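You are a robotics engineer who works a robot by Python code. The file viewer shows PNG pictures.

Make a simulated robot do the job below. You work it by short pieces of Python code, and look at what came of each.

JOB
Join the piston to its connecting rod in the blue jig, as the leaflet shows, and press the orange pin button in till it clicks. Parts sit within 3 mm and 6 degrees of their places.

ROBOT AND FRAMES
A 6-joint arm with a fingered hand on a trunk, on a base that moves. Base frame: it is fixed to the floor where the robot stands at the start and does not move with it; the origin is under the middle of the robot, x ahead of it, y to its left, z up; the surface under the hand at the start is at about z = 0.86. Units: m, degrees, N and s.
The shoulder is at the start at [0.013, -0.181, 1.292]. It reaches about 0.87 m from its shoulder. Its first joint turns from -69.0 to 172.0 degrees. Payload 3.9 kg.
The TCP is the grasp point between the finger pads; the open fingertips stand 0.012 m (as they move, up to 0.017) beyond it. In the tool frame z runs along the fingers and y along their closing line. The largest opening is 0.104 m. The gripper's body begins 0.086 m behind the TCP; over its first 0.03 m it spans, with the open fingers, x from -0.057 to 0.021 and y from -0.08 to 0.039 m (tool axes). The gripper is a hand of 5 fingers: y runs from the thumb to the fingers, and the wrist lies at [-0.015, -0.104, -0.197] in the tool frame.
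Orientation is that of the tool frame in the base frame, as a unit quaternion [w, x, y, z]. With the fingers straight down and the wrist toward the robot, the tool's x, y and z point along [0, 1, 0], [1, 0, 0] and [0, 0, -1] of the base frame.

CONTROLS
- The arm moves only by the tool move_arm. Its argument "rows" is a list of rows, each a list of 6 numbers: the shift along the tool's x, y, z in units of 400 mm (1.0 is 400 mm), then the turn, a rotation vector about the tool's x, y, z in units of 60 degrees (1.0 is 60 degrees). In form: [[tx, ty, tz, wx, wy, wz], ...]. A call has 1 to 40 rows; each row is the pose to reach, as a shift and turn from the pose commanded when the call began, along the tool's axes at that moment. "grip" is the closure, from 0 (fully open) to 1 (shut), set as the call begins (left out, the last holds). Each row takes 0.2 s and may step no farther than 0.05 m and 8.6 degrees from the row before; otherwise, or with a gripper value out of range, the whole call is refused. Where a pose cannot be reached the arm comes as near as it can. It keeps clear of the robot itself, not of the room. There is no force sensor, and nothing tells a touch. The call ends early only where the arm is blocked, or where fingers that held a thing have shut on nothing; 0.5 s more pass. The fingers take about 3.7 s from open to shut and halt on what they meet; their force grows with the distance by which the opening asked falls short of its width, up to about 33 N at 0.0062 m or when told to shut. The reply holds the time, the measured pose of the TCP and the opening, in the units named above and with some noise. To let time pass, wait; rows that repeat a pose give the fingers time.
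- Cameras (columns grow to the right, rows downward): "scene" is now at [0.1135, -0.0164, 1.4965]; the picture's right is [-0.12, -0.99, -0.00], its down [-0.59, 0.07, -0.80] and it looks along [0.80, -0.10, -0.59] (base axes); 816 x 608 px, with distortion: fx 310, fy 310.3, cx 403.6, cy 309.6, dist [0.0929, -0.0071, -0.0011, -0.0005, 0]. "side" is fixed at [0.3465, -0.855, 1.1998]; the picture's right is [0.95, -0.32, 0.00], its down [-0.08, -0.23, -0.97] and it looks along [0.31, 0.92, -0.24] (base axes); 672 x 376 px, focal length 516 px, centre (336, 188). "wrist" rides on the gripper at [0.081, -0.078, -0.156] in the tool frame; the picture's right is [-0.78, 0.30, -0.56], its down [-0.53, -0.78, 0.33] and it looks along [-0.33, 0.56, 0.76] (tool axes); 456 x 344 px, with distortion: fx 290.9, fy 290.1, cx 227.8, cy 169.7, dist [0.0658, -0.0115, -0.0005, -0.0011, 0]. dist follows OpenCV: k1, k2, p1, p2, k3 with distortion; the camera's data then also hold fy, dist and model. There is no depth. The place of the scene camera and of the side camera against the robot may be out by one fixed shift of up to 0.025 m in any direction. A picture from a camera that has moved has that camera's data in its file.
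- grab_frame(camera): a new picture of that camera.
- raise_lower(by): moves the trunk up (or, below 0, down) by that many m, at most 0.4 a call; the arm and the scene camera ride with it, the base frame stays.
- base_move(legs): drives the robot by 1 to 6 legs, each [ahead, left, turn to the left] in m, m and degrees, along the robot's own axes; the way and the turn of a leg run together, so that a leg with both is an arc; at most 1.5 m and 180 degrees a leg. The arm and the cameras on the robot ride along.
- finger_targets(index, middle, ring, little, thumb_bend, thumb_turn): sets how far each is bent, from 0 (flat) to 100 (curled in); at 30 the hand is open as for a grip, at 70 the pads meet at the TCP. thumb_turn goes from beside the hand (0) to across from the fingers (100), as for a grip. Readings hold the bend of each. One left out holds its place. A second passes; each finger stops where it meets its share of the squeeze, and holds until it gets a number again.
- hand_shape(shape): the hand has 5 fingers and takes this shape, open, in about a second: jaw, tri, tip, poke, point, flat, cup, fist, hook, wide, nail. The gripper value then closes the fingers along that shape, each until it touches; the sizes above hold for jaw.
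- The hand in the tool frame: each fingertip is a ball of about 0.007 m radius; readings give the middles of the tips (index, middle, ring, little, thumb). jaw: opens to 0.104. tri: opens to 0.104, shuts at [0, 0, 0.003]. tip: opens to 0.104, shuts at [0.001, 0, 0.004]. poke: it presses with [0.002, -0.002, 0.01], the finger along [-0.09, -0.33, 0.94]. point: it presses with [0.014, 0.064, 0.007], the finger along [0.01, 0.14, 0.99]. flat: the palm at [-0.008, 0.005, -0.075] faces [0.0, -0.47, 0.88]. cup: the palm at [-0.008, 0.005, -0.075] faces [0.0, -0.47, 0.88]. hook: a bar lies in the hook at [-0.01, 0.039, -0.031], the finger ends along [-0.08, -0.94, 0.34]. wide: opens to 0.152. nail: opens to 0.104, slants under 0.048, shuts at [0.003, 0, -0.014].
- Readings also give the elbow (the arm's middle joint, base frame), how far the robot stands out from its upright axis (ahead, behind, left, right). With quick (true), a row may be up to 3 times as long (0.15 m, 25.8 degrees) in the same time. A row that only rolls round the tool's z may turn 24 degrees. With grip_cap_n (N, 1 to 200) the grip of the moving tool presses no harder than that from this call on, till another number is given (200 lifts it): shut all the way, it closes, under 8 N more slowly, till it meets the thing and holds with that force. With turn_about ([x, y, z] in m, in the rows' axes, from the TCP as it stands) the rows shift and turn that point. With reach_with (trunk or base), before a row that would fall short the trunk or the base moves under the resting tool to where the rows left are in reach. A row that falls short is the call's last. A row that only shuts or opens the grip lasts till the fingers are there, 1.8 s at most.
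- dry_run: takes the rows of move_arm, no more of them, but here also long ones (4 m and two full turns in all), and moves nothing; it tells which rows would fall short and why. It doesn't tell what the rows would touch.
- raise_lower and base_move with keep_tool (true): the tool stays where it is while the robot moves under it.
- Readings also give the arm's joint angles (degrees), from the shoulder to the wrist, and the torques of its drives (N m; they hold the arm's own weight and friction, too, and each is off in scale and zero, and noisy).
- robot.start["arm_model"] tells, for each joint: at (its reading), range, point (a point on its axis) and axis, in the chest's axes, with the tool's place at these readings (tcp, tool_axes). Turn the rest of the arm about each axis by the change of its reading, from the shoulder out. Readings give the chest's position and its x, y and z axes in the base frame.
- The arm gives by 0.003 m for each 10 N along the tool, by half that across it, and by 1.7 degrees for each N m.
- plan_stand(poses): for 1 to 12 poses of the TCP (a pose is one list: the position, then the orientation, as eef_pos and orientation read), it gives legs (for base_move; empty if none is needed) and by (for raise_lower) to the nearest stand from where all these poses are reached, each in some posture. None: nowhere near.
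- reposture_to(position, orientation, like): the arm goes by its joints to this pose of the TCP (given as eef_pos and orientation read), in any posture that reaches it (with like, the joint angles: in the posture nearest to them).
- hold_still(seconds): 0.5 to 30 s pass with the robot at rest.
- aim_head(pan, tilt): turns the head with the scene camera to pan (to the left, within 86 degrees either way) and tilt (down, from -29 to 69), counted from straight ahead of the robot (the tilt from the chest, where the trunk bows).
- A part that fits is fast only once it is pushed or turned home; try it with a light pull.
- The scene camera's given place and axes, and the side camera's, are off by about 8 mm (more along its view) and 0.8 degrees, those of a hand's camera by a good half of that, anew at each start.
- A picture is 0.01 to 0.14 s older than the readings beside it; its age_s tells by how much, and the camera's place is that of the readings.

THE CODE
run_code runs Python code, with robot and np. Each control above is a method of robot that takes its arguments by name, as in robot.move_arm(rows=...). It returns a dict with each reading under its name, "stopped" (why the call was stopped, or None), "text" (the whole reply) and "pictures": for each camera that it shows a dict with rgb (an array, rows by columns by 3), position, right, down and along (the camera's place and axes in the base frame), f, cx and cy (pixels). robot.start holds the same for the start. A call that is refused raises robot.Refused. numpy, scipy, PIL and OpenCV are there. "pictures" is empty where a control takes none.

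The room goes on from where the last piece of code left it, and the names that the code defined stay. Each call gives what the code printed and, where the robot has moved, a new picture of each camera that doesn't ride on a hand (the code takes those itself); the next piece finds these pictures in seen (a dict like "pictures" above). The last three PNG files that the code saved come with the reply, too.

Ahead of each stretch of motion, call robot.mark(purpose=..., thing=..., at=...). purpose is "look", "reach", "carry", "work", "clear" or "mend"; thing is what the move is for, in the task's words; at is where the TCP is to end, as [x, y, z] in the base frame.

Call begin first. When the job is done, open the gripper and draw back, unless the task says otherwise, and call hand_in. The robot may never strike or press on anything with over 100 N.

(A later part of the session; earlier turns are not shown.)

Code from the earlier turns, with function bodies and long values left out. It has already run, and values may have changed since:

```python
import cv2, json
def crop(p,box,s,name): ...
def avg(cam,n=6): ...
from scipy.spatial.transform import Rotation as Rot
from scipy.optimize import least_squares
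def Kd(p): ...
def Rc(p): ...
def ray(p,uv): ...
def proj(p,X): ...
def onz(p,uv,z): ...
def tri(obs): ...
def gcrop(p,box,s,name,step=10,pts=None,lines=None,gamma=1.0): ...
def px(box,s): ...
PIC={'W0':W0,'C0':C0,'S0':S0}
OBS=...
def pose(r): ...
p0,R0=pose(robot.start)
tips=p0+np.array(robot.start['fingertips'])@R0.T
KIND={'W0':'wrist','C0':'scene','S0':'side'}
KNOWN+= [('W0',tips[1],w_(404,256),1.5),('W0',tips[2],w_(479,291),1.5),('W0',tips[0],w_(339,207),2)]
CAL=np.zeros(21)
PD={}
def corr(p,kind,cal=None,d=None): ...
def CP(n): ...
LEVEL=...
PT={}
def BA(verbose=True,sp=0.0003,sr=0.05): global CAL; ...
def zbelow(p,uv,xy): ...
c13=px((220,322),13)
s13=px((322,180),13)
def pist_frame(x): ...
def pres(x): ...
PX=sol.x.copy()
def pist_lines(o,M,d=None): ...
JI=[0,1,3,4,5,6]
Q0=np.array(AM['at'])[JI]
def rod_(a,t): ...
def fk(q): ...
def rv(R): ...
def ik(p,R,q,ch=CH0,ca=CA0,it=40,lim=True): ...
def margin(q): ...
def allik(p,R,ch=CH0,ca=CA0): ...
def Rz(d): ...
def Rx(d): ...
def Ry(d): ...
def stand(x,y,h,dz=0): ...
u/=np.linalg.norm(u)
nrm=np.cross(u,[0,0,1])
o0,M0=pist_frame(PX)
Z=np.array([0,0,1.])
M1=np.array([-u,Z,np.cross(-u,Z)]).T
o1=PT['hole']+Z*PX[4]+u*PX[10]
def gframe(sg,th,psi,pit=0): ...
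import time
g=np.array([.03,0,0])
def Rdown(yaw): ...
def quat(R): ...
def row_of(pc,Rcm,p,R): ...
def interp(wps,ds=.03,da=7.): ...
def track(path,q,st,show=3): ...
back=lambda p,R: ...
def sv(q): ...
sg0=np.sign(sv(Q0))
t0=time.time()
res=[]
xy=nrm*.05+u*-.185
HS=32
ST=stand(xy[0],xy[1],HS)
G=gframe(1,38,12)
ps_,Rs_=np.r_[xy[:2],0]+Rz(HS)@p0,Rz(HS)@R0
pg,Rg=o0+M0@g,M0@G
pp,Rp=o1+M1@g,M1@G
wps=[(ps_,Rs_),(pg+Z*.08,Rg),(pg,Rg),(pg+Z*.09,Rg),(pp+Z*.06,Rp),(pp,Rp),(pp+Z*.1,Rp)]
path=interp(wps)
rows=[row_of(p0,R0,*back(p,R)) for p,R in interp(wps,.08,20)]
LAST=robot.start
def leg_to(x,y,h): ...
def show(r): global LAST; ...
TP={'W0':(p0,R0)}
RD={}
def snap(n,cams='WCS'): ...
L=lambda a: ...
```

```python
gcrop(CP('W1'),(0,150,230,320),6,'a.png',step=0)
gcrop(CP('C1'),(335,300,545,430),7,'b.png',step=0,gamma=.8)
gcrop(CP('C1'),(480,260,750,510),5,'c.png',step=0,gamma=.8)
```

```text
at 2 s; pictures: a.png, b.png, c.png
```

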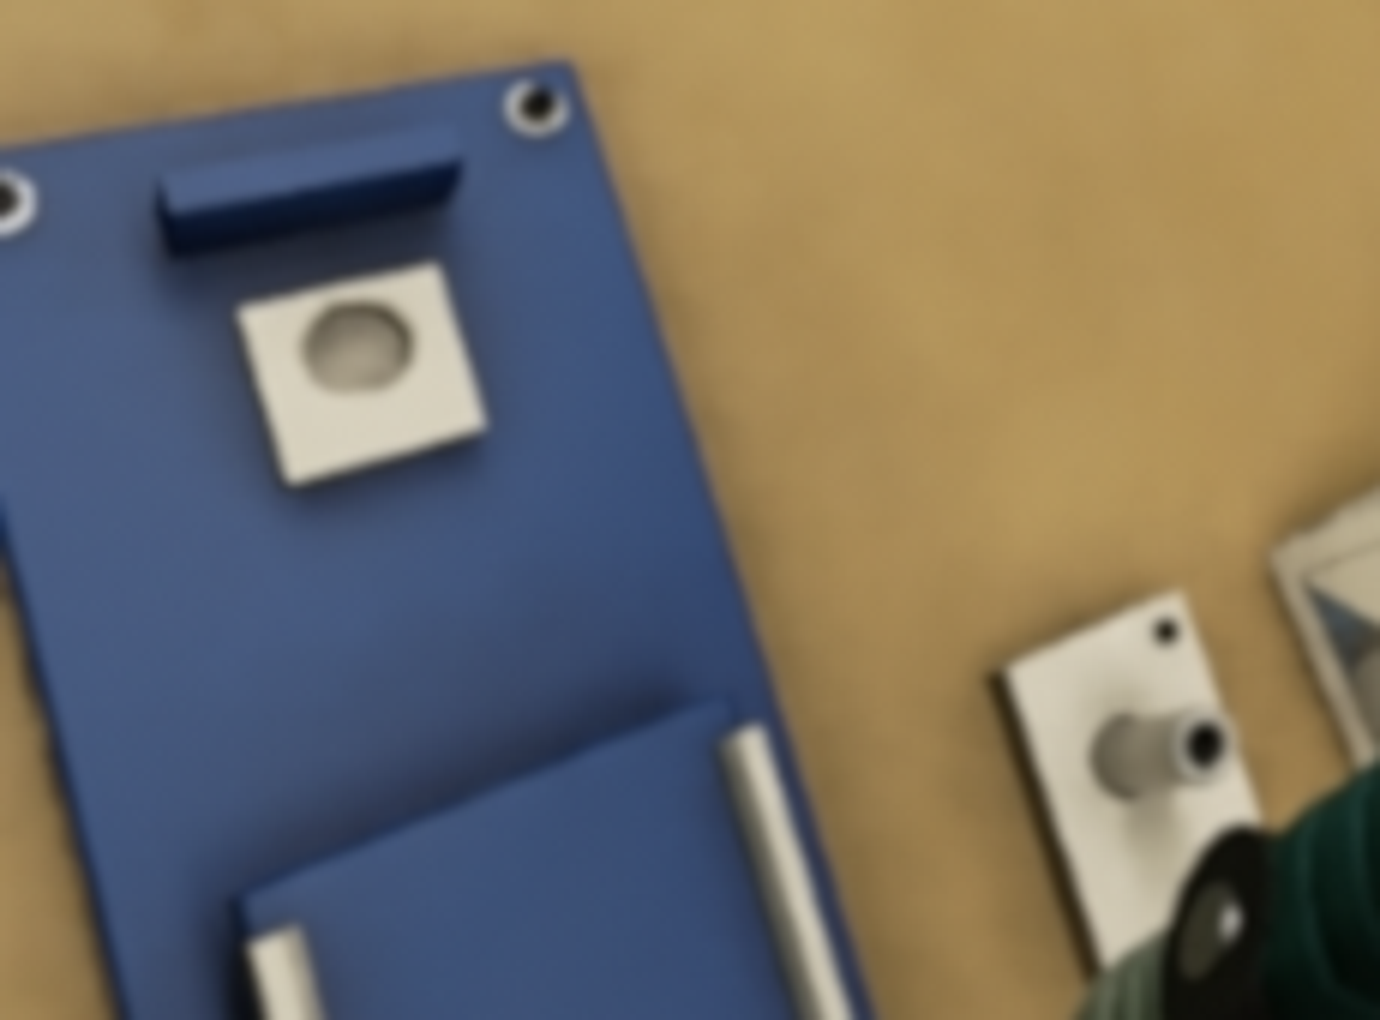

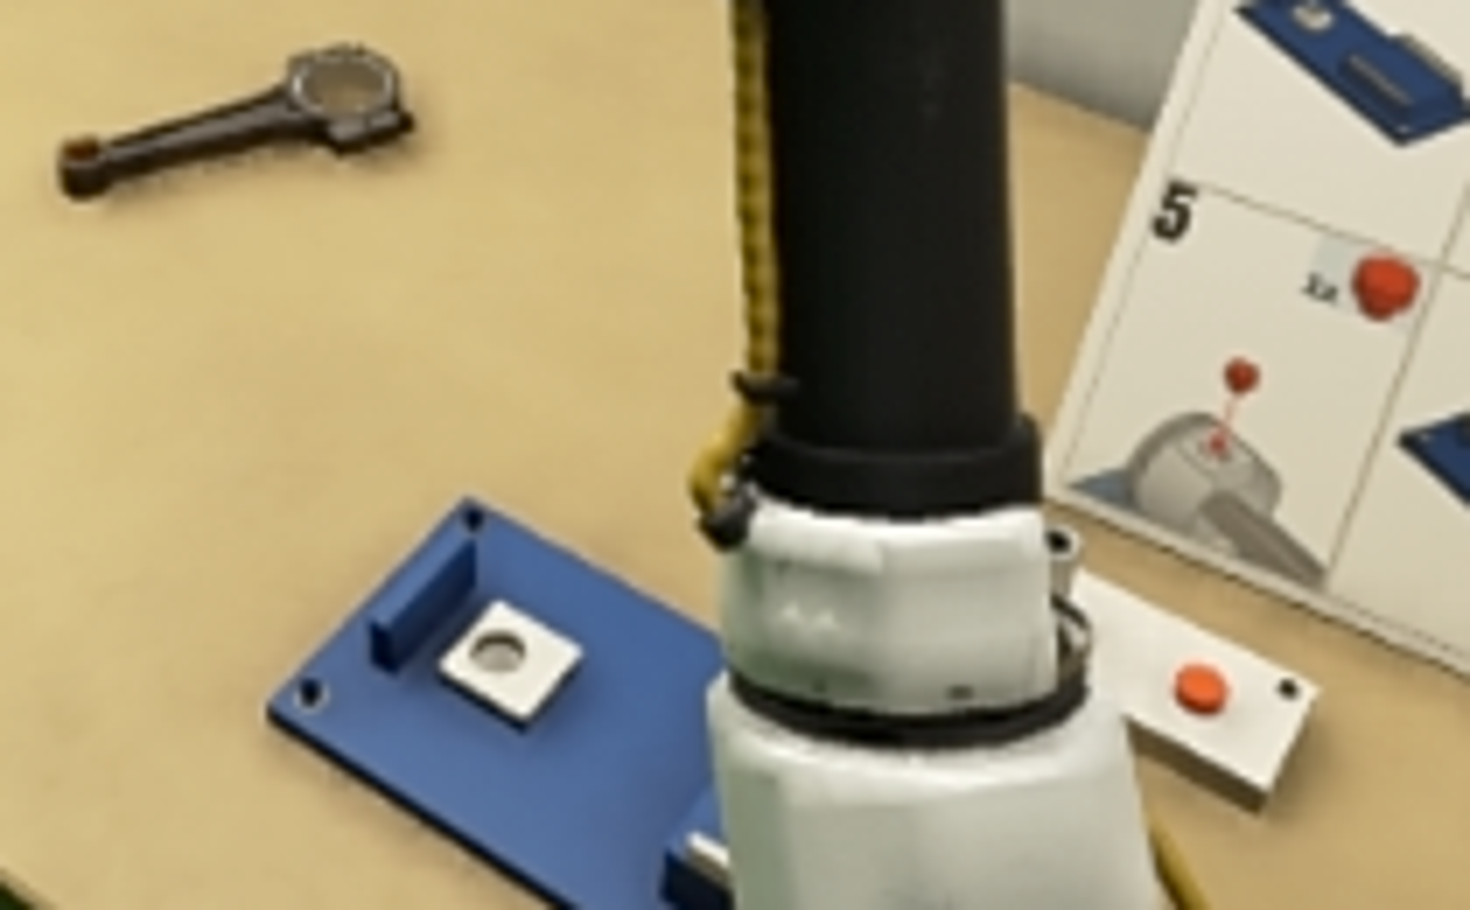

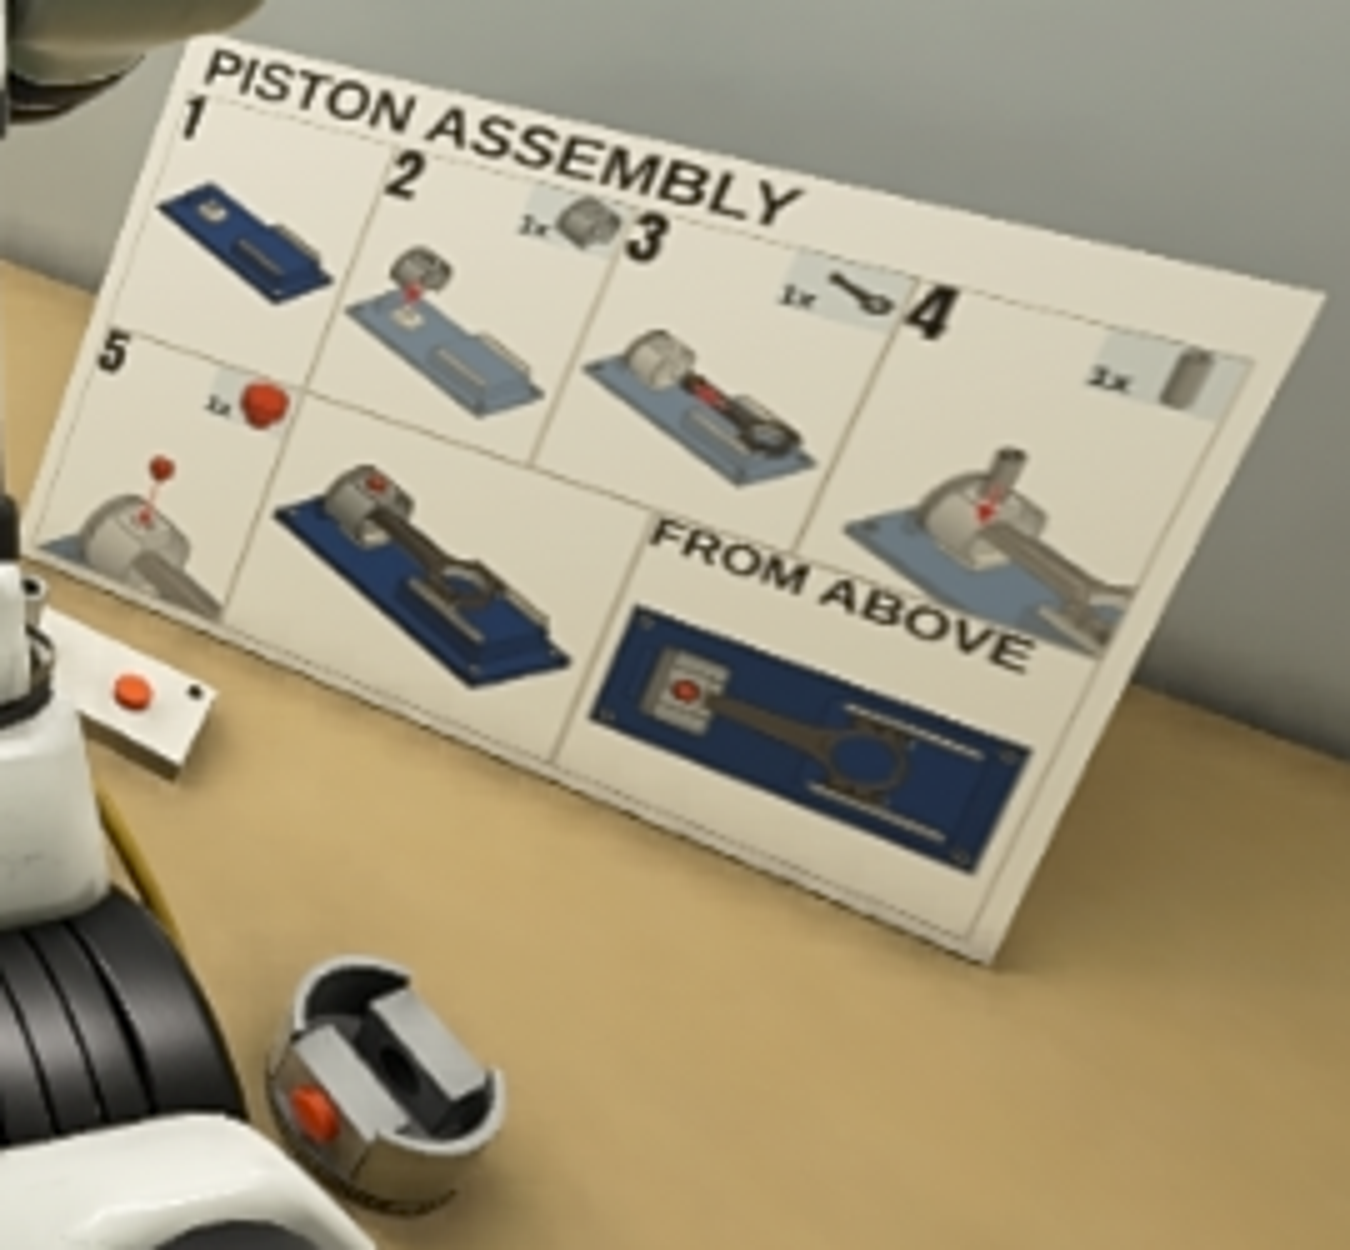

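```python
def add(pic,f,d):
    for k,v in d.items(): OBS.setdefault(k,{})[pic]=f(*v)
add('W1',px((0,150),6),dict(jFL=(538,104),jNL=(2,200),pFL=(437,262),pFR=(488,427),pNR=(288,488),pNL=(236,307),hole=(358,347),rFL=(745,728),rNL=(275,932),tA=(1165,631),pin=(1203,744),tNL=(1003,669),tFL=(1183,588),LBL=(1273,550)))
add('C1',px((335,300),7),dict(jFL=(473,517),jNL=(311,691),pFL=(499,599),pFR=(585,652),pNR=(524,721),pNL=(437,665),hole=(497,653),tB=(1288,688),btn=(1203,686),pin=(1059,543),tFR=(1321,687),tNR=(1267,794),L5b=(1241,375),L5i=(1385,287),rodS=(82,151),rodB=(345,84)))
add('C1',px((480,260),5),dict(L1a=(157,208),L1b=(210,180),L1c=(277,305),L1d=(336,281),L1p=(211,210),L6a=(274,514),L6c=(472,690),L6d=(575,662),LAa=(637,603),LAb=(588,718),LAc=(1032,747),LAo=(686,690),L4a=(843,526),L3c=(741,488)))
add('C0',c13,dict(rodS=(197,585),rodB=(737,226)));add('S0',s13,dict(rodS=(203,158),rodB=(835,217)))
add('W1',px((0,0),2.6),dict(rodB=(411,121)))
KNOWN=[k for k in KNOWN if k[0]!='W0']
f=px((0,0),2.6)
KNOWN+=[('W0',tips[0],f(635,394),1.),('W0',tips[1],f(677,426),1.),('W0',tips[2],f(727,449),1.)]
import inspect
def BA(verbose=True,sp=0.0004,sr=0.07,use=None):
    global CAL
    names=[k for k in OBS if len(OBS[k])>1]
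    pics=[c for c in PIC if any(c in OBS[k] for k in names) or any(c==a[0] for a in KNOWN)]
    X0=np.array([PT[k] if k in PT else tri([(CP(c),np.array(uv)) for c,uv in OBS[k].items()])[0] for k in names])
    idx={k:i for i,k in enumerate(names)}
    per={c:([idx[k] for k in names if c in OBS[k]],np.array([OBS[k][c] for k in names if c in OBS[k]])) for c in pics}
    sig=np.r_[[.003,.003,.004],[np.radians(.4)]*3,[.005,.005,.008],[np.radians(.7)]*3,[.005,.005,.008],[np.radians(.7)]*3,[.012]*3]
    sd=np.array([np.r_[[sp]*3,[np.radians(sr)]*3] if KIND[c]!='scene' else np.r_[.004,.004,.001,[np.radians(.15)]*3] for c in pics])
    n=len(pics)
    def res(x,rep=False):
        cal=x[:21];D=x[21:21+6*n].reshape(n,6);X=x[21+6*n:].reshape(-1,3);r=[cal/sig,(D/sd).ravel()]
        for j,c in enumerate(pics):
            p=corr(PIC[c],KIND[c],cal,D[j]); ii,uv=per[c]
            if len(ii):
                e=proj(p,X[ii])-uv; r.append(e.ravel()/.35)
                if rep: print(c,'rms',np.sqrt((e**2).mean()).round(2),'d',(D[j,:3]*1e3).round(1),np.degrees(D[j,3:]).round(2),[(names[i],a.round(1)) for i,a in zip(ii,e) if np.abs(a).max()>.9])
            for cc,Xk,u_,s in KNOWN:
                if cc==c:
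                    e=proj(p,Xk)[0]-u_; r.append(e/s)
                    if rep: print('   known',c,e.round(1))
        for L_ in LEVEL:
            z=np.array([X[idx[k],2] for k in L_ if k in idx]); r.append((z-z.mean())/.0003)
        return np.concatenate(r)
    x0=np.r_[CAL,np.concatenate([PD.get(c,np.zeros(6)) for c in pics]),X0.ravel()]
    s=least_squares(res,x0,loss='soft_l1',f_scale=2,x_scale=1e-3,max_nfev=30)
    CAL=s.x[:21].copy()
    for j,c in enumerate(pics): PD[c]=s.x[21+6*j:27+6*j].copy()
    for k,X in zip(names,s.x[21+6*n:].reshape(-1,3)): PT[k]=X.copy()
    cov=np.linalg.inv(s.jac.T@s.jac); sdv=np.sqrt(np.diag(cov))[21+6*n:].reshape(-1,3)
    if verbose:
        res(s.x,True); print('cal mm/deg',[(CAL[i:i+3]*1e3).round(1) if i%6==0 else np.degrees(CAL[i:i+3]).round(2) for i in range(0,21,3)])
        for k in names:
            if k[0]!='L': print(k,PT[k],(sdv[idx[k]]*1e3).round(1))
def CP(n): return corr(PIC[n],KIND[n],CAL,PD.get('S0' if KIND[n]=='side' else n))
BA()
print(np.linalg.norm(PT['jNL']-PT['jNR']),np.linalg.norm(PT['jNL']-PT['jFL']),np.linalg.norm(PT['rodS']-PT['rodB']),np.linalg.norm((PT['pin']-PT['btn'])[:2]))
S,C,W=CP('S0'),CP('C0'),CP('W0')
s_=px((290,280),13); w_=px((0,120),5)
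sol=least_squares(pres,PX); print(sol.x,np.degrees(sol.x[3])); PX=sol.x.copy()
gcrop(CP('C1'),(525,445,590,510),14,'a.png',step=0,gamma=.8,lines=pist_lines(*pist_frame(PX)))
gcrop(CP('C1'),(525,445,590,510),14,'b.png',step=0,gamma=.8)
```

```text
W0 rms 0.18 d [-0.1  0.2 -0. ] [0.01 0.01 0.05] []
   known W0 [ 0.1 -0.4]
   known W0 [-0.1 -0.4]
   known W0 [-0.5  0.8]
C0 rms 0.2 d [ 1.5 -0.1  0.3] [-0.05 -0.   -0.03] []
S0 rms 0.19 d [ 0. -0. -0.] [-0.  0. -0.] []
   known S0 [-0.1 -0. ]
   known S0 [ 0.4 -0.5]
   known S0 [0.8 0.7]
W1 rms 0.22 d [ 0.2 -0.2  0. ] [-0.01 -0.02 -0.04] []
C1 rms 0.19 d [-2.3  1.3 -0. ] [0.03 0.04 0.01] []
cal mm/deg [array([-1.7,  3.7,  0.3]), array([ 0.34,  0.16, -0.55]), array([ -3.7,  -6.5, -13.7]), array([-0.33,  0.35, -0.05]), array([ 3. ,  5.1, -1.4]), array([-0.13,  0.25,  0.27]), array([ 5.8, -3.6, 18.1])]
tA [ 0.7229 -0.0908  0.8774] [1.5 1.2 1.9]
tB [ 0.7033 -0.1971  0.8774] [1.4 1.1 1.9]
pin [ 0.6973 -0.1103  0.9173] [1.3 1.  1.7]
btn [ 0.6862 -0.1693  0.8835] [1.3 1.  1.9]
tNL [ 0.6809 -0.0747  0.8757] [1.4 1.1 1.9]
tFL [ 0.7334 -0.0844  0.8758] [1.6 1.2 1.9]
tFR [ 0.7101 -0.2073  0.8758] [1.5 1.2 1.9]
tNR [ 0.6581 -0.1976  0.8757] [1.2 1.1 1.9]
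jFR [ 0.6007 -0.1565  0.875 ] [1.1 0.9 1.9]
jNR [ 0.502  -0.1381  0.8751] [1.  0.9 2. ]
jNL [0.5509 0.1186 0.875 ] [1.5 1.7 2. ]
jFL [0.6488 0.1008 0.8751] [1.7 1.7 2. ]
pFL [0.6117 0.073  0.8818] [1.5 1.5 2. ]
pFR [0.6044 0.0346 0.8817] [1.4 1.3 2. ]
pNR [0.5675 0.0412 0.8818] [1.3 1.3 2. ]
pNL [0.5749 0.0798 0.882 ] [1.4 1.5 2. ]
hole [0.5904 0.0625 0.8818] [1.4 1.4 2. ]
rFL [ 0.6126 -0.0484  0.9118] [1.1 1.  1.7]
rFR [ 0.5952 -0.1427  0.9118] [1.  0.9 1.7]
rNR [ 0.5133 -0.1275  0.9117] [1.  0.9 1.8]
rNL [ 0.5308 -0.0328  0.9117] [1.1 1.  1.8]
sNR [ 0.5104 -0.1306  0.901 ] [1.1 1.1 1.9]
rodS [0.7725 0.365  0.8778] [3.1 3.8 2.5]
rodB [0.8705 0.2772 0.8791] [3.3 3.3 2.4]
0.261338579503037 0.09951727756628935 0.1316134004243806 0.05998699021672751
[ 0.5365 -0.2866  0.8627 -0.7048  0.0296  0.0205  0.0495  0.0404  0.0198  0.0191  0.0253] -40.383231946471646
at 2 s; pictures: a.png, b.png
```

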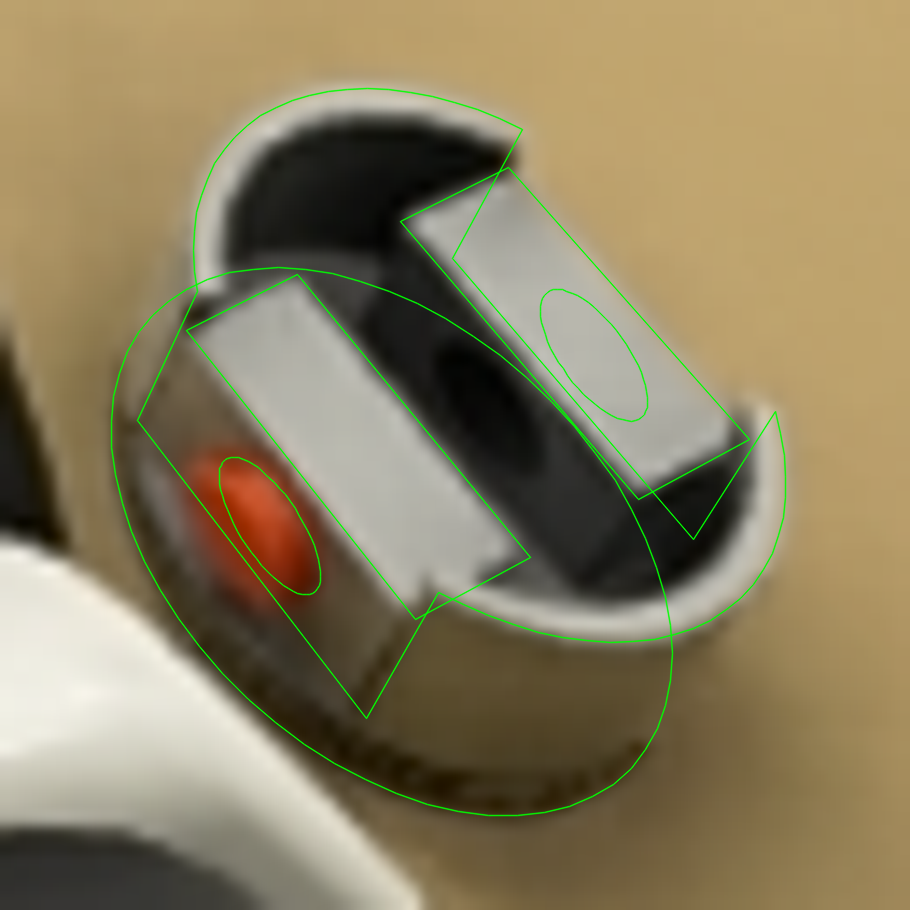

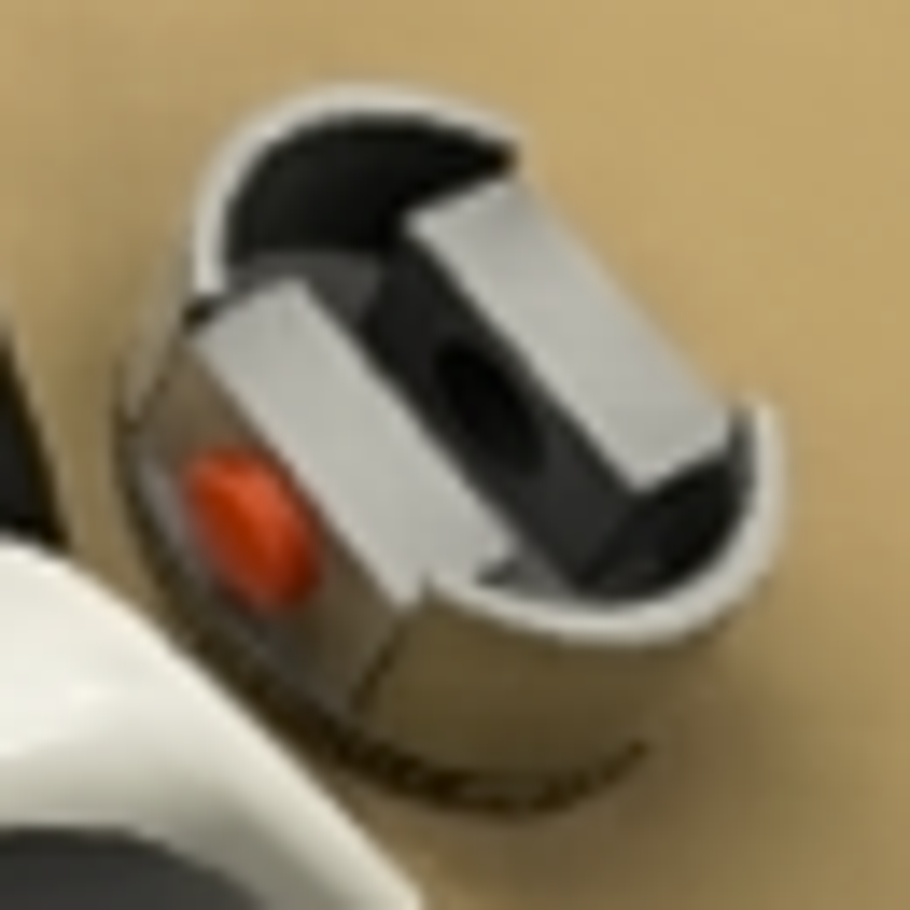

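```python
from scipy.interpolate import CubicSpline
CMD=pose(LAST)
def cur_stand():
    return np.array(LAST['chest position']),np.array(LAST['chest axes']).T
def curq(): return np.array(LAST['joint angles'])[JI]
def smooth(wps,ds=.035,da=7.,blend=.25):
    # dense polyline, corners rounded, eased at both ends
    D=[wps[0]]+interp(wps,ds/20,da/20); n=len(D)
    P=np.array([d[0] for d in D]); Q=Rot.from_matrix(np.array([d[1] for d in D])).as_quat()
    for i in range(1,n):
        if Q[i]@Q[i-1]<0:Q[i]*=-1
    X=np.c_[P,Q]; hw=int(blend*60); Y=X.copy()
    for i in range(n):
        k=min(hw,i,n-1-i); Y[i]=X[i-k:i+k+1].mean(0)
    m=int(np.ceil((n-1)/20-1e-6))
    v=np.ones(m) if m<=1 else np.r_[.5,np.ones(m-1),.5]
    s=np.cumsum(v)/v.sum()*(n-1)
    out=np.array([np.interp(s,np.arange(n),Y[:,j]) for j in range(7)]).T
    return [(o[:3],Rot.from_quat(o[3:]).as_matrix()) for o in out]
def go(wps,ds=.035,da=7.,blend=.25,dry=False,sync=False,**kw):
    global CMD
    path=smooth([CMD]+list(wps),ds,da,blend)
    rows=[row_of(*CMD,p,R) for p,R in path]
    if dry:
        track(path,curq(),cur_stand()); t=robot.dry_run(rows=rows)['text']; print(len(rows),t); return t.startswith('every')
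    r=robot.move_arm(rows=rows,**kw); show(r); CMD=path[-1]
    p,R=pose(r); print('err mm',((p-CMD[0])*1e3).round(1),'deg',np.degrees(rv(R@CMD[1].T)).round(2))
    if r['stopped']: print(r['text'])
    if sync or r['stopped']: CMD=(p,R)
    return r
o0,M0=pist_frame(PX)
G=gframe(1,38,12); Rg=M0@G; pg=o0+M0@np.array([.029,-.0005,0])-Rg@np.array([0,0,.008])
if go([(pg+Z*.06,Rg)],dry=True):
    robot.mark(purpose='reach',thing='piston',at=L(pg))
    show(robot.hand_shape(shape='tri'))
    r=go([(pg+Z*.06,Rg)],sync=True,grip=0.05)
    print(r['fingertips'], r['pictures'].keys())
    snap(2)
    gcrop(CP('W2'),(0,0,456,344),3,'a.png',step=0,pts=np.array(list(PT.values())),lines=pist_lines(o0,M0))
```

```text
0 [ 0.612 -0.047  1.144] [  50.   -5.   98.   -3. -112.    0.] dq 6.0  elb [ 0.35 -0.17  1.1 ] wr [ 0.54 -0.12  1.34]
3 [ 0.59  -0.124  1.085] [  35.   19.  113.   38. -109.   14.] dq 15.0  elb [ 0.36 -0.33  1.05] wr [ 0.56 -0.23  1.28]
6 [ 0.567 -0.2    1.027] [ 15.  50. 112.  76. -81.  13.] dq 12.0  elb [ 0.34 -0.51  1.09] wr [ 0.58 -0.34  1.2 ]
9 [ 0.544 -0.276  0.968] [  3.  63.  98. 107. -71. -13.] dq 10.0  elb [ 0.32 -0.57  1.14] wr [ 0.6  -0.43  1.12]
10 [ 0.54  -0.289  0.958] [  2.  63.  95. 111. -73. -18.] dq 5.0  elb [ 0.32 -0.57  1.14] wr [ 0.61 -0.44  1.1 ]
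11 every row is in reach
fingertips at the last pose, as now bent (base frame): [[0.56, -0.234, 0.961], [0.572, -0.239, 0.95], [0.586, -0.246, 0.942], [0.605, -0.259, 0.948], [0.509, -0.339, 0.958]]
{'stopped': None, 'time_s': 3.4, 'eef_pos': [0.6153, -0.0323, 1.1534], 'orientation': [-0.001, 0.482, 0.876, -0.001], 'finger_gap': 0.1021, 'bend': [31.0, 30.0, 92.0, 92.0, 30.0, 97.0], 'joint angles': [52.6, -8.5, 0.0, 95.5, -8.7, -110.4, -0.8], 'joint torques': [18.42, -0.97, -1.23, 4.42, -0.37, 0.76, 0.03], 'robot x, y, heading': [0.0262, -0.1908, 32.4], 'chest position': [0.0071, -0.208, 1.2916]}
{'stopped': None, 'time_s': 6.1, 'eef_pos': [0.5382, -0.2844, 0.958], 'orientation': [-0.316, 0.233, 0.916, 0.08], 'finger_gap': 0.0978, 'bend': [32.0, 32.0, 95.0, 96.0, 32.0, 97.0], 'joint angles': [1.4, 63.8, 0.0, 96.6, 110.5, -71.4, -16.6], 'joint torques': [8.82, 14.42, -0.39, 3.26, 0.17, 0.34, 0.05], 'robot x, y, heading': [0.0262, -0.1908, 32.4], 'chest position': [0.0068, -0.211, 1.2922]}
err mm [-2.2  4.3 -0. ] deg [-0.01  0.07 -0.15]
[[0.0075, 0.0554, 0.004], [-0.009, 0.0554, 0.0041], [-0.0247, -0.0065, -0.0556], [-0.0357, -0.0081, -0.0619], [-0.0002, -0.0567, 0.0019]] dict_keys([])
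at 6 s; pictures: scene, side, a.png
```

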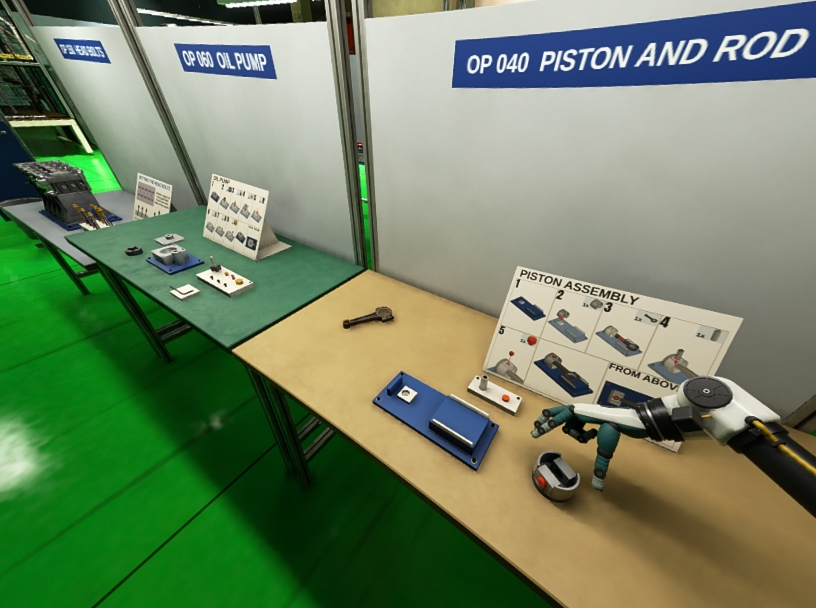

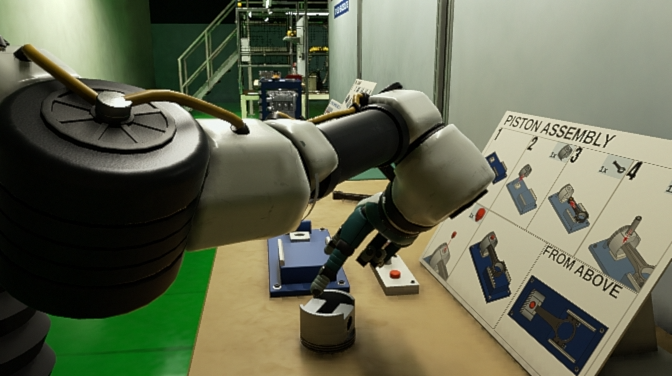

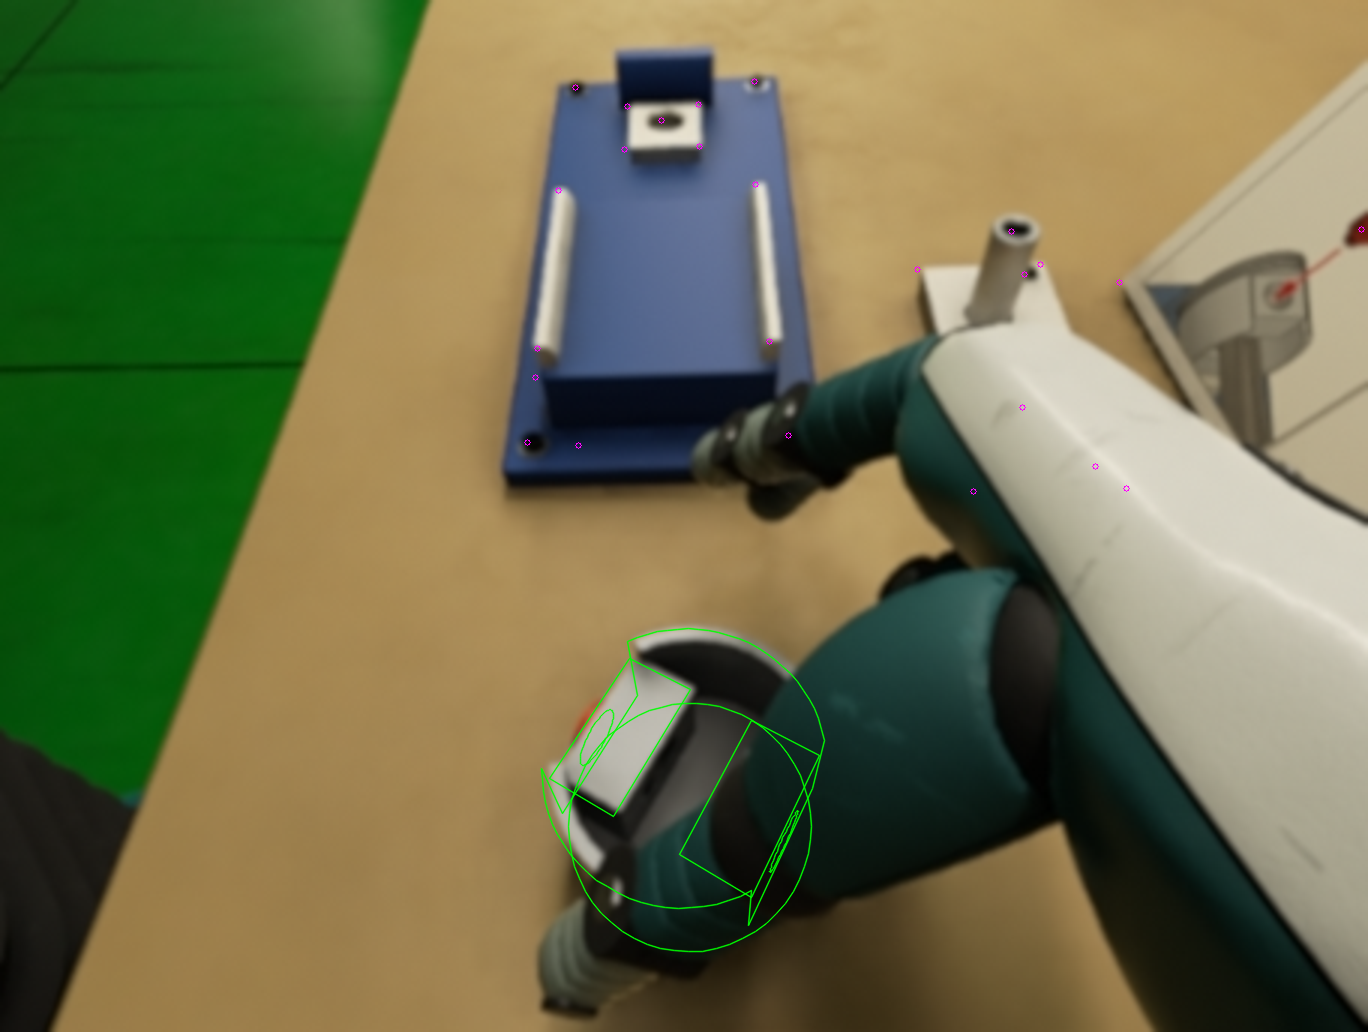

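```python
for n in['W0','W1','W2']:
    p,R=TP[n]; print(n,R.T@(PIC[n]['position']-p),np.degrees(rv(R.T@Rc(PIC[n]))))
for i in range(4):
    w=robot.grab_frame(camera='wrist')['pictures']['wrist']; print(w['position'],w['along'],w['age_s'],w['rgb'][100,100])
p,R=pose(LAST); tips=p+np.array(LAST['fingertips'])@R.T
gcrop(CP('S2'),(290,190,440,360),6,'a.png',step=0,gamma=.6,pts=tips)
gcrop(CP('C2'),(515,385,655,510),9,'b.png',step=0,gamma=.6,pts=tips)
gcrop(CP('W2'),(160,5,456,175),5,'c.png',step=0,gamma=.8)
```

```text
W0 [ 0.0811 -0.0774 -0.154 ] [-38.6275  38.6838 143.5654]
W1 [ 0.0825 -0.0774 -0.1556] [-38.5118  38.5008 143.5485]
W2 [ 0.0802 -0.0769 -0.1559] [-38.4726  38.4753 143.5596]
[ 0.5305 -0.3676  1.1302] [ 0.0825  0.5872 -0.8052] 0.02 [ 6 92 11]
[ 0.5305 -0.3676  1.1302] [ 0.0825  0.5872 -0.8052] 0.02 [ 5 94 10]
[ 0.5305 -0.3676  1.1302] [ 0.0825  0.5872 -0.8052] 0.02 [ 5 99 11]
[ 0.5305 -0.3676  1.1302] [ 0.0825  0.5872 -0.8052] 0.02 [  8 102  14]
at 6 s; pictures: a.png, b.png, c.png
```

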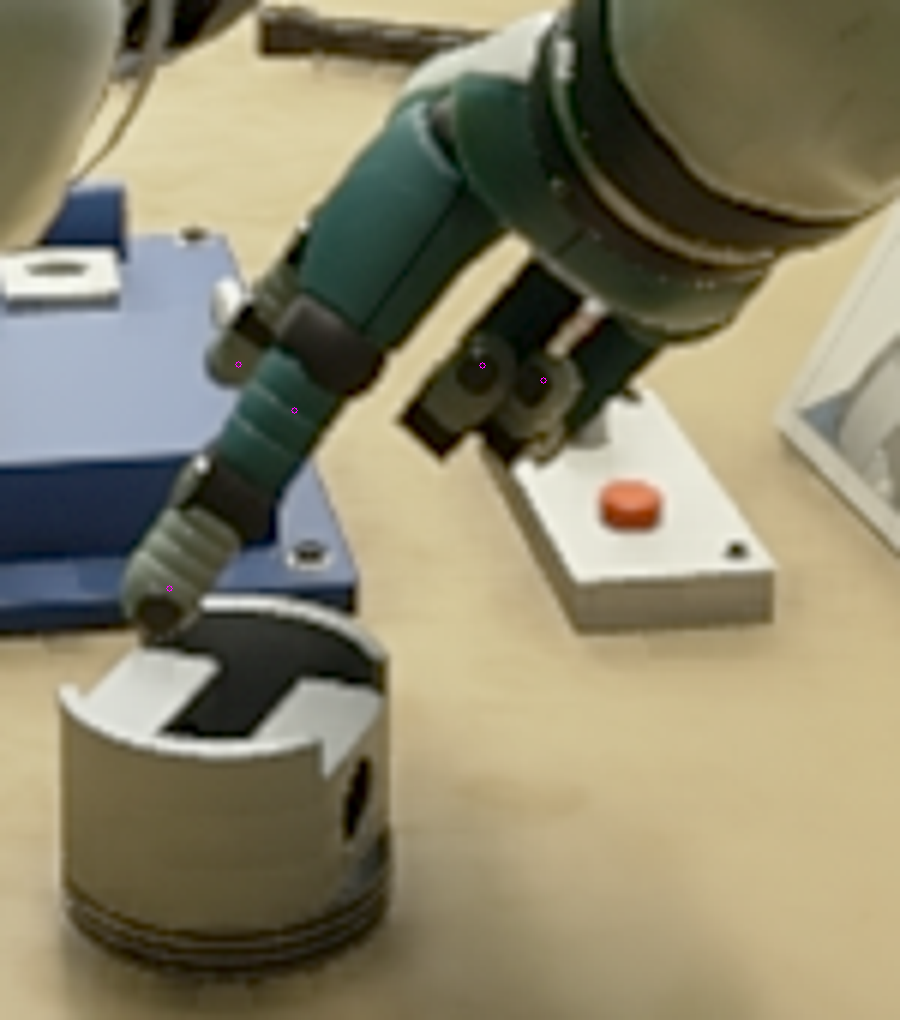

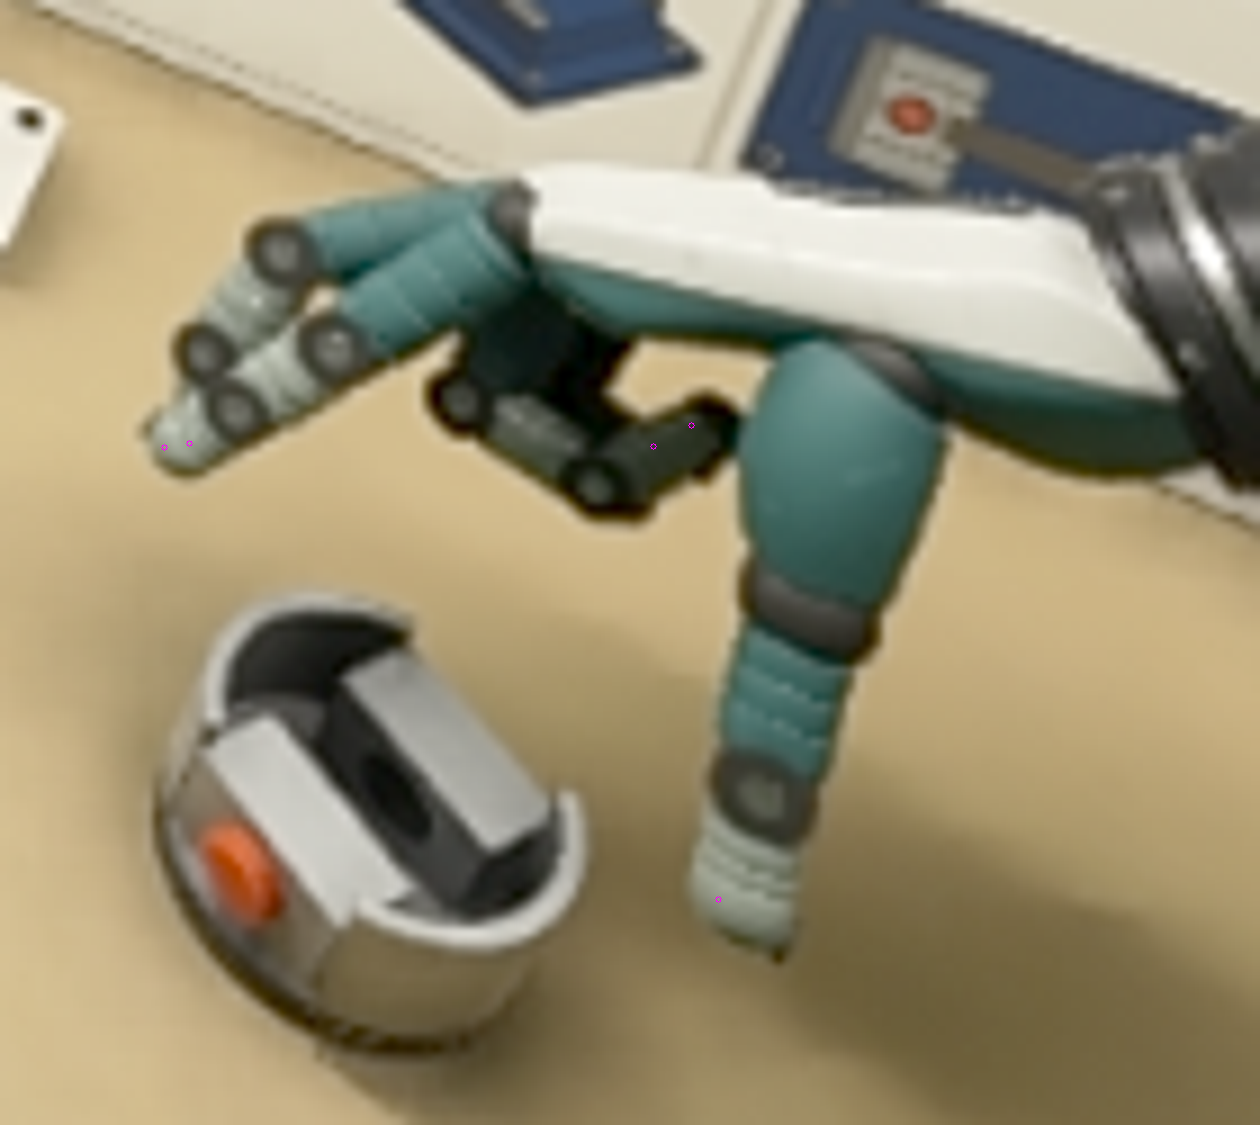

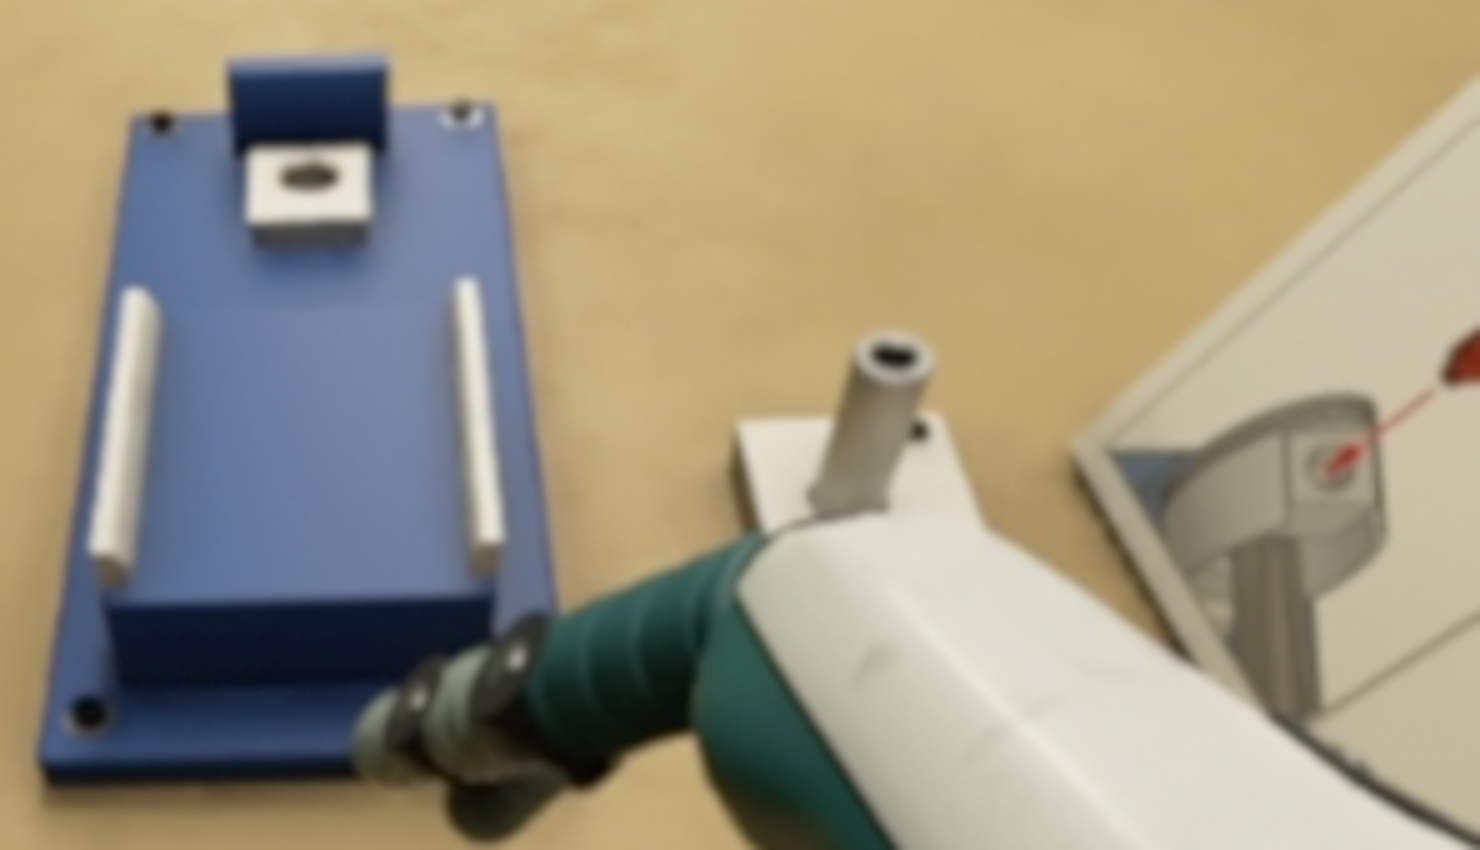

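```python
print(PIC['C1']['position'],PIC['C2']['position'],PIC['C1']['along'],PIC['C2']['along'])
HE=[(TP[n][1].T@(PIC[n]['position']-TP[n][0]),TP[n][1].T@Rc(PIC[n])) for n in['W0','W1','W2']]
TC=np.array([.0811,-.0777,-.1557]); RC=Rot.from_matrix([h[1] for h in HE]).mean().as_matrix()
def tool_of(w):
    R=Rc(w)@RC.T; return np.array(w['position'])-R@TC,R
def now():
    w=robot.grab_frame(camera='wrist')['pictures']['wrist']; p,R=pose(LAST); HE.append((R.T@(w['position']-p),R.T@Rc(w))); return tool_of(w)
def tipsW(n):
    p,R=tool_of(PIC['W%s'%n]); return p+np.array(RD[n]['fingertips'])@R.T
RD[0]=robot.start
t0_=tipsW(0); s8=px((270,0),8); f=px((0,0),2.6)
KNOWN=[('S0',t0_[4],s8(190,843),1.),('S0',t0_[3],s8(928,722),1.),('S0',t0_[0],s8(815,823),1.5),('W0',t0_[0],f(635,394),1.),('W0',t0_[1],f(677,426),1.),('W0',t0_[2],f(727,449),1.)]
t2=tipsW(2); f=px((290,190),6); KNOWN+=[('S0',t2[4],f(165,592),1.),('S0',t2[0],f(236,357),1.)]
f=px((515,385),9); KNOWN+=[('C2',t2[0],f(185,438),1.)]
add('W2',px((160,5),5),dict(jNL=(161,122),jFL=(461,111),jNR=(89,713),pNL=(248,147),pFL=(369,143),pFR=(373,218),pNR=(246,223),hole=(310,177),rNL=(136,288),rFL=(467,278),rNR=(109,554),rFR=(489,542),sNR=(104,608),pin=(894,356),tNL=(736,423),tFL=(940,409),LBL=(1072,445)))
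for k,o in OBS.items():
    if 'C1' in o and k not in('LAc',): o['C2']=o['C1']
a=cv2.cvtColor(PIC['C1']['rgb'][260:420,500:740],cv2.COLOR_RGB2GRAY)[:100].astype(np.float32);b=cv2.cvtColor(PIC['C2']['rgb'][260:420,500:740],cv2.COLOR_RGB2GRAY)[:100].astype(np.float32)
print(cv2.phaseCorrelate(a,b))
BA()
S,C,W=CP('S0'),CP('C0'),CP('W0')
sol=least_squares(pres,PX); print(sol.x,np.degrees(sol.x[3])); PX=sol.x.copy()
gcrop(CP('W2'),(170,195,290,300),9,'a.png',step=0,gamma=.8,lines=pist_lines(*pist_frame(PX)))
gcrop(CP('C2'),(365,360,535,480),8,'b.png',step=0,gamma=.7,pts=np.array(list(PT.values())))
print(now(),CMD)
```

```text
[ 0.131  -0.1468  1.4965] [ 0.1307 -0.1499  1.4966] [ 0.7253  0.3472 -0.5945] [ 0.7254  0.3485 -0.5936]
((-1.1330567378564638, -0.19358459344856982), 0.895206737836202)
W0 rms 0.2 d [ 0.1  0.2 -0. ] [ 0.02 -0.02  0.1 ] []
   known W0 [ 0.5 -0.3]
   known W0 [ 0.3 -0.2]
   known W0 [-0.2  1. ]
C0 rms 0.21 d [ 1.7 -1.2  0.4] [-0.04 -0.02 -0.04] []
S0 rms 0.2 d [ 0. -0. -0.] [-0.  0. -0.] []
   known S0 [-0.3  0. ]
   known S0 [ 0.4 -0.5]
   known S0 [0.8 0.7]
   known S0 [ 0.3 -1.1]
   known S0 [0.  0.8]
W1 rms 0.27 d [ 0.2 -0.3  0.1] [-0.04 -0.04 -0.03] []
C1 rms 0.16 d [-1.7  0.2 -0. ] [ 0.04  0.02 -0.01] []
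W2 rms 0.3 d [-0.3 -0.   0. ] [-0.03  0.05 -0.01] []
C2 rms 0.16 d [-1.3  2.2 -0.1] [-0.03  0.03  0.04] []
   known C2 [-0.4  0.6]
cal mm/deg [array([-2.7,  4.2,  2. ]), array([ 0.4 ,  0.22, -0.54]), array([ -3.9,  -6.7, -13.1]), array([-0.35,  0.29, -0.1 ]), array([3.9, 5.2, 0.1]), array([-0.1 ,  0.2 ,  0.17]), array([ 6.5, -3.4, 16.5])]
tA [ 0.7236 -0.0908  0.8768] [1.  0.8 0.9]
tB [ 0.7042 -0.1968  0.8768] [0.8 0.8 0.9]
pin [ 0.698  -0.1103  0.9167] [0.9 0.7 0.8]
btn [ 0.687  -0.1692  0.8828] [0.9 0.7 1. ]
tNL [ 0.6817 -0.0748  0.8751] [1.  0.8 0.9]
tFL [ 0.7339 -0.0842  0.8754] [1.  0.8 0.9]
tFR [ 0.711  -0.2071  0.8752] [0.8 0.8 0.9]
tNR [ 0.659  -0.1974  0.875 ] [0.8 0.7 0.9]
jFR [ 0.6018 -0.1565  0.874 ] [0.8 0.7 0.8]
jNR [ 0.5034 -0.1384  0.874 ] [0.7 0.7 0.8]
jNL [0.5517 0.1182 0.8739] [1.3 1.1 0.9]
jFL [0.6496 0.1005 0.874 ] [1.4 1.1 0.9]
pFL [0.6126 0.0727 0.8813] [1.3 1.  0.9]
pFR [0.6055 0.0342 0.8809] [1.2 0.9 0.9]
pNR [0.5684 0.0409 0.881 ] [1.1 0.9 0.9]
pNL [0.5757 0.0795 0.8815] [1.2 1.  0.9]
hole [0.5913 0.0621 0.8809] [1.2 1.  0.9]
rFL [ 0.6135 -0.0485  0.9111] [0.9 0.7 0.7]
rFR [ 0.5959 -0.1427  0.9111] [0.7 0.6 0.7]
rNR [ 0.5146 -0.1277  0.9109] [0.7 0.7 0.7]
rNL [ 0.5318 -0.0329  0.9111] [0.9 0.8 0.7]
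sNR [ 0.5118 -0.1314  0.8995] [0.8 1.  0.9]
rodS [0.7727 0.3645 0.8771] [2.6 2.3 1.7]
rodB [0.8706 0.2766 0.8787] [2.6 1.9 1.6]
[ 0.5378 -0.2864  0.8618 -0.7029  0.0295  0.0204  0.0493  0.0403  0.0198  0.019   0.0253] -40.270413474167846
(array([ 0.5391, -0.2842,  0.9575]), array([[-0.6916,  0.4767, -0.5427],
       [ 0.376 ,  0.8791,  0.293 ],
       [ 0.6168, -0.0014, -0.7872]])) (array([ 0.5382, -0.2844,  0.958 ]), array([[-0.6916,  0.4776, -0.5418],
       [ 0.3764,  0.8786,  0.2939],
       [ 0.6164, -0.0007, -0.7874]]))
at 6 s; pictures: a.png, b.png
```

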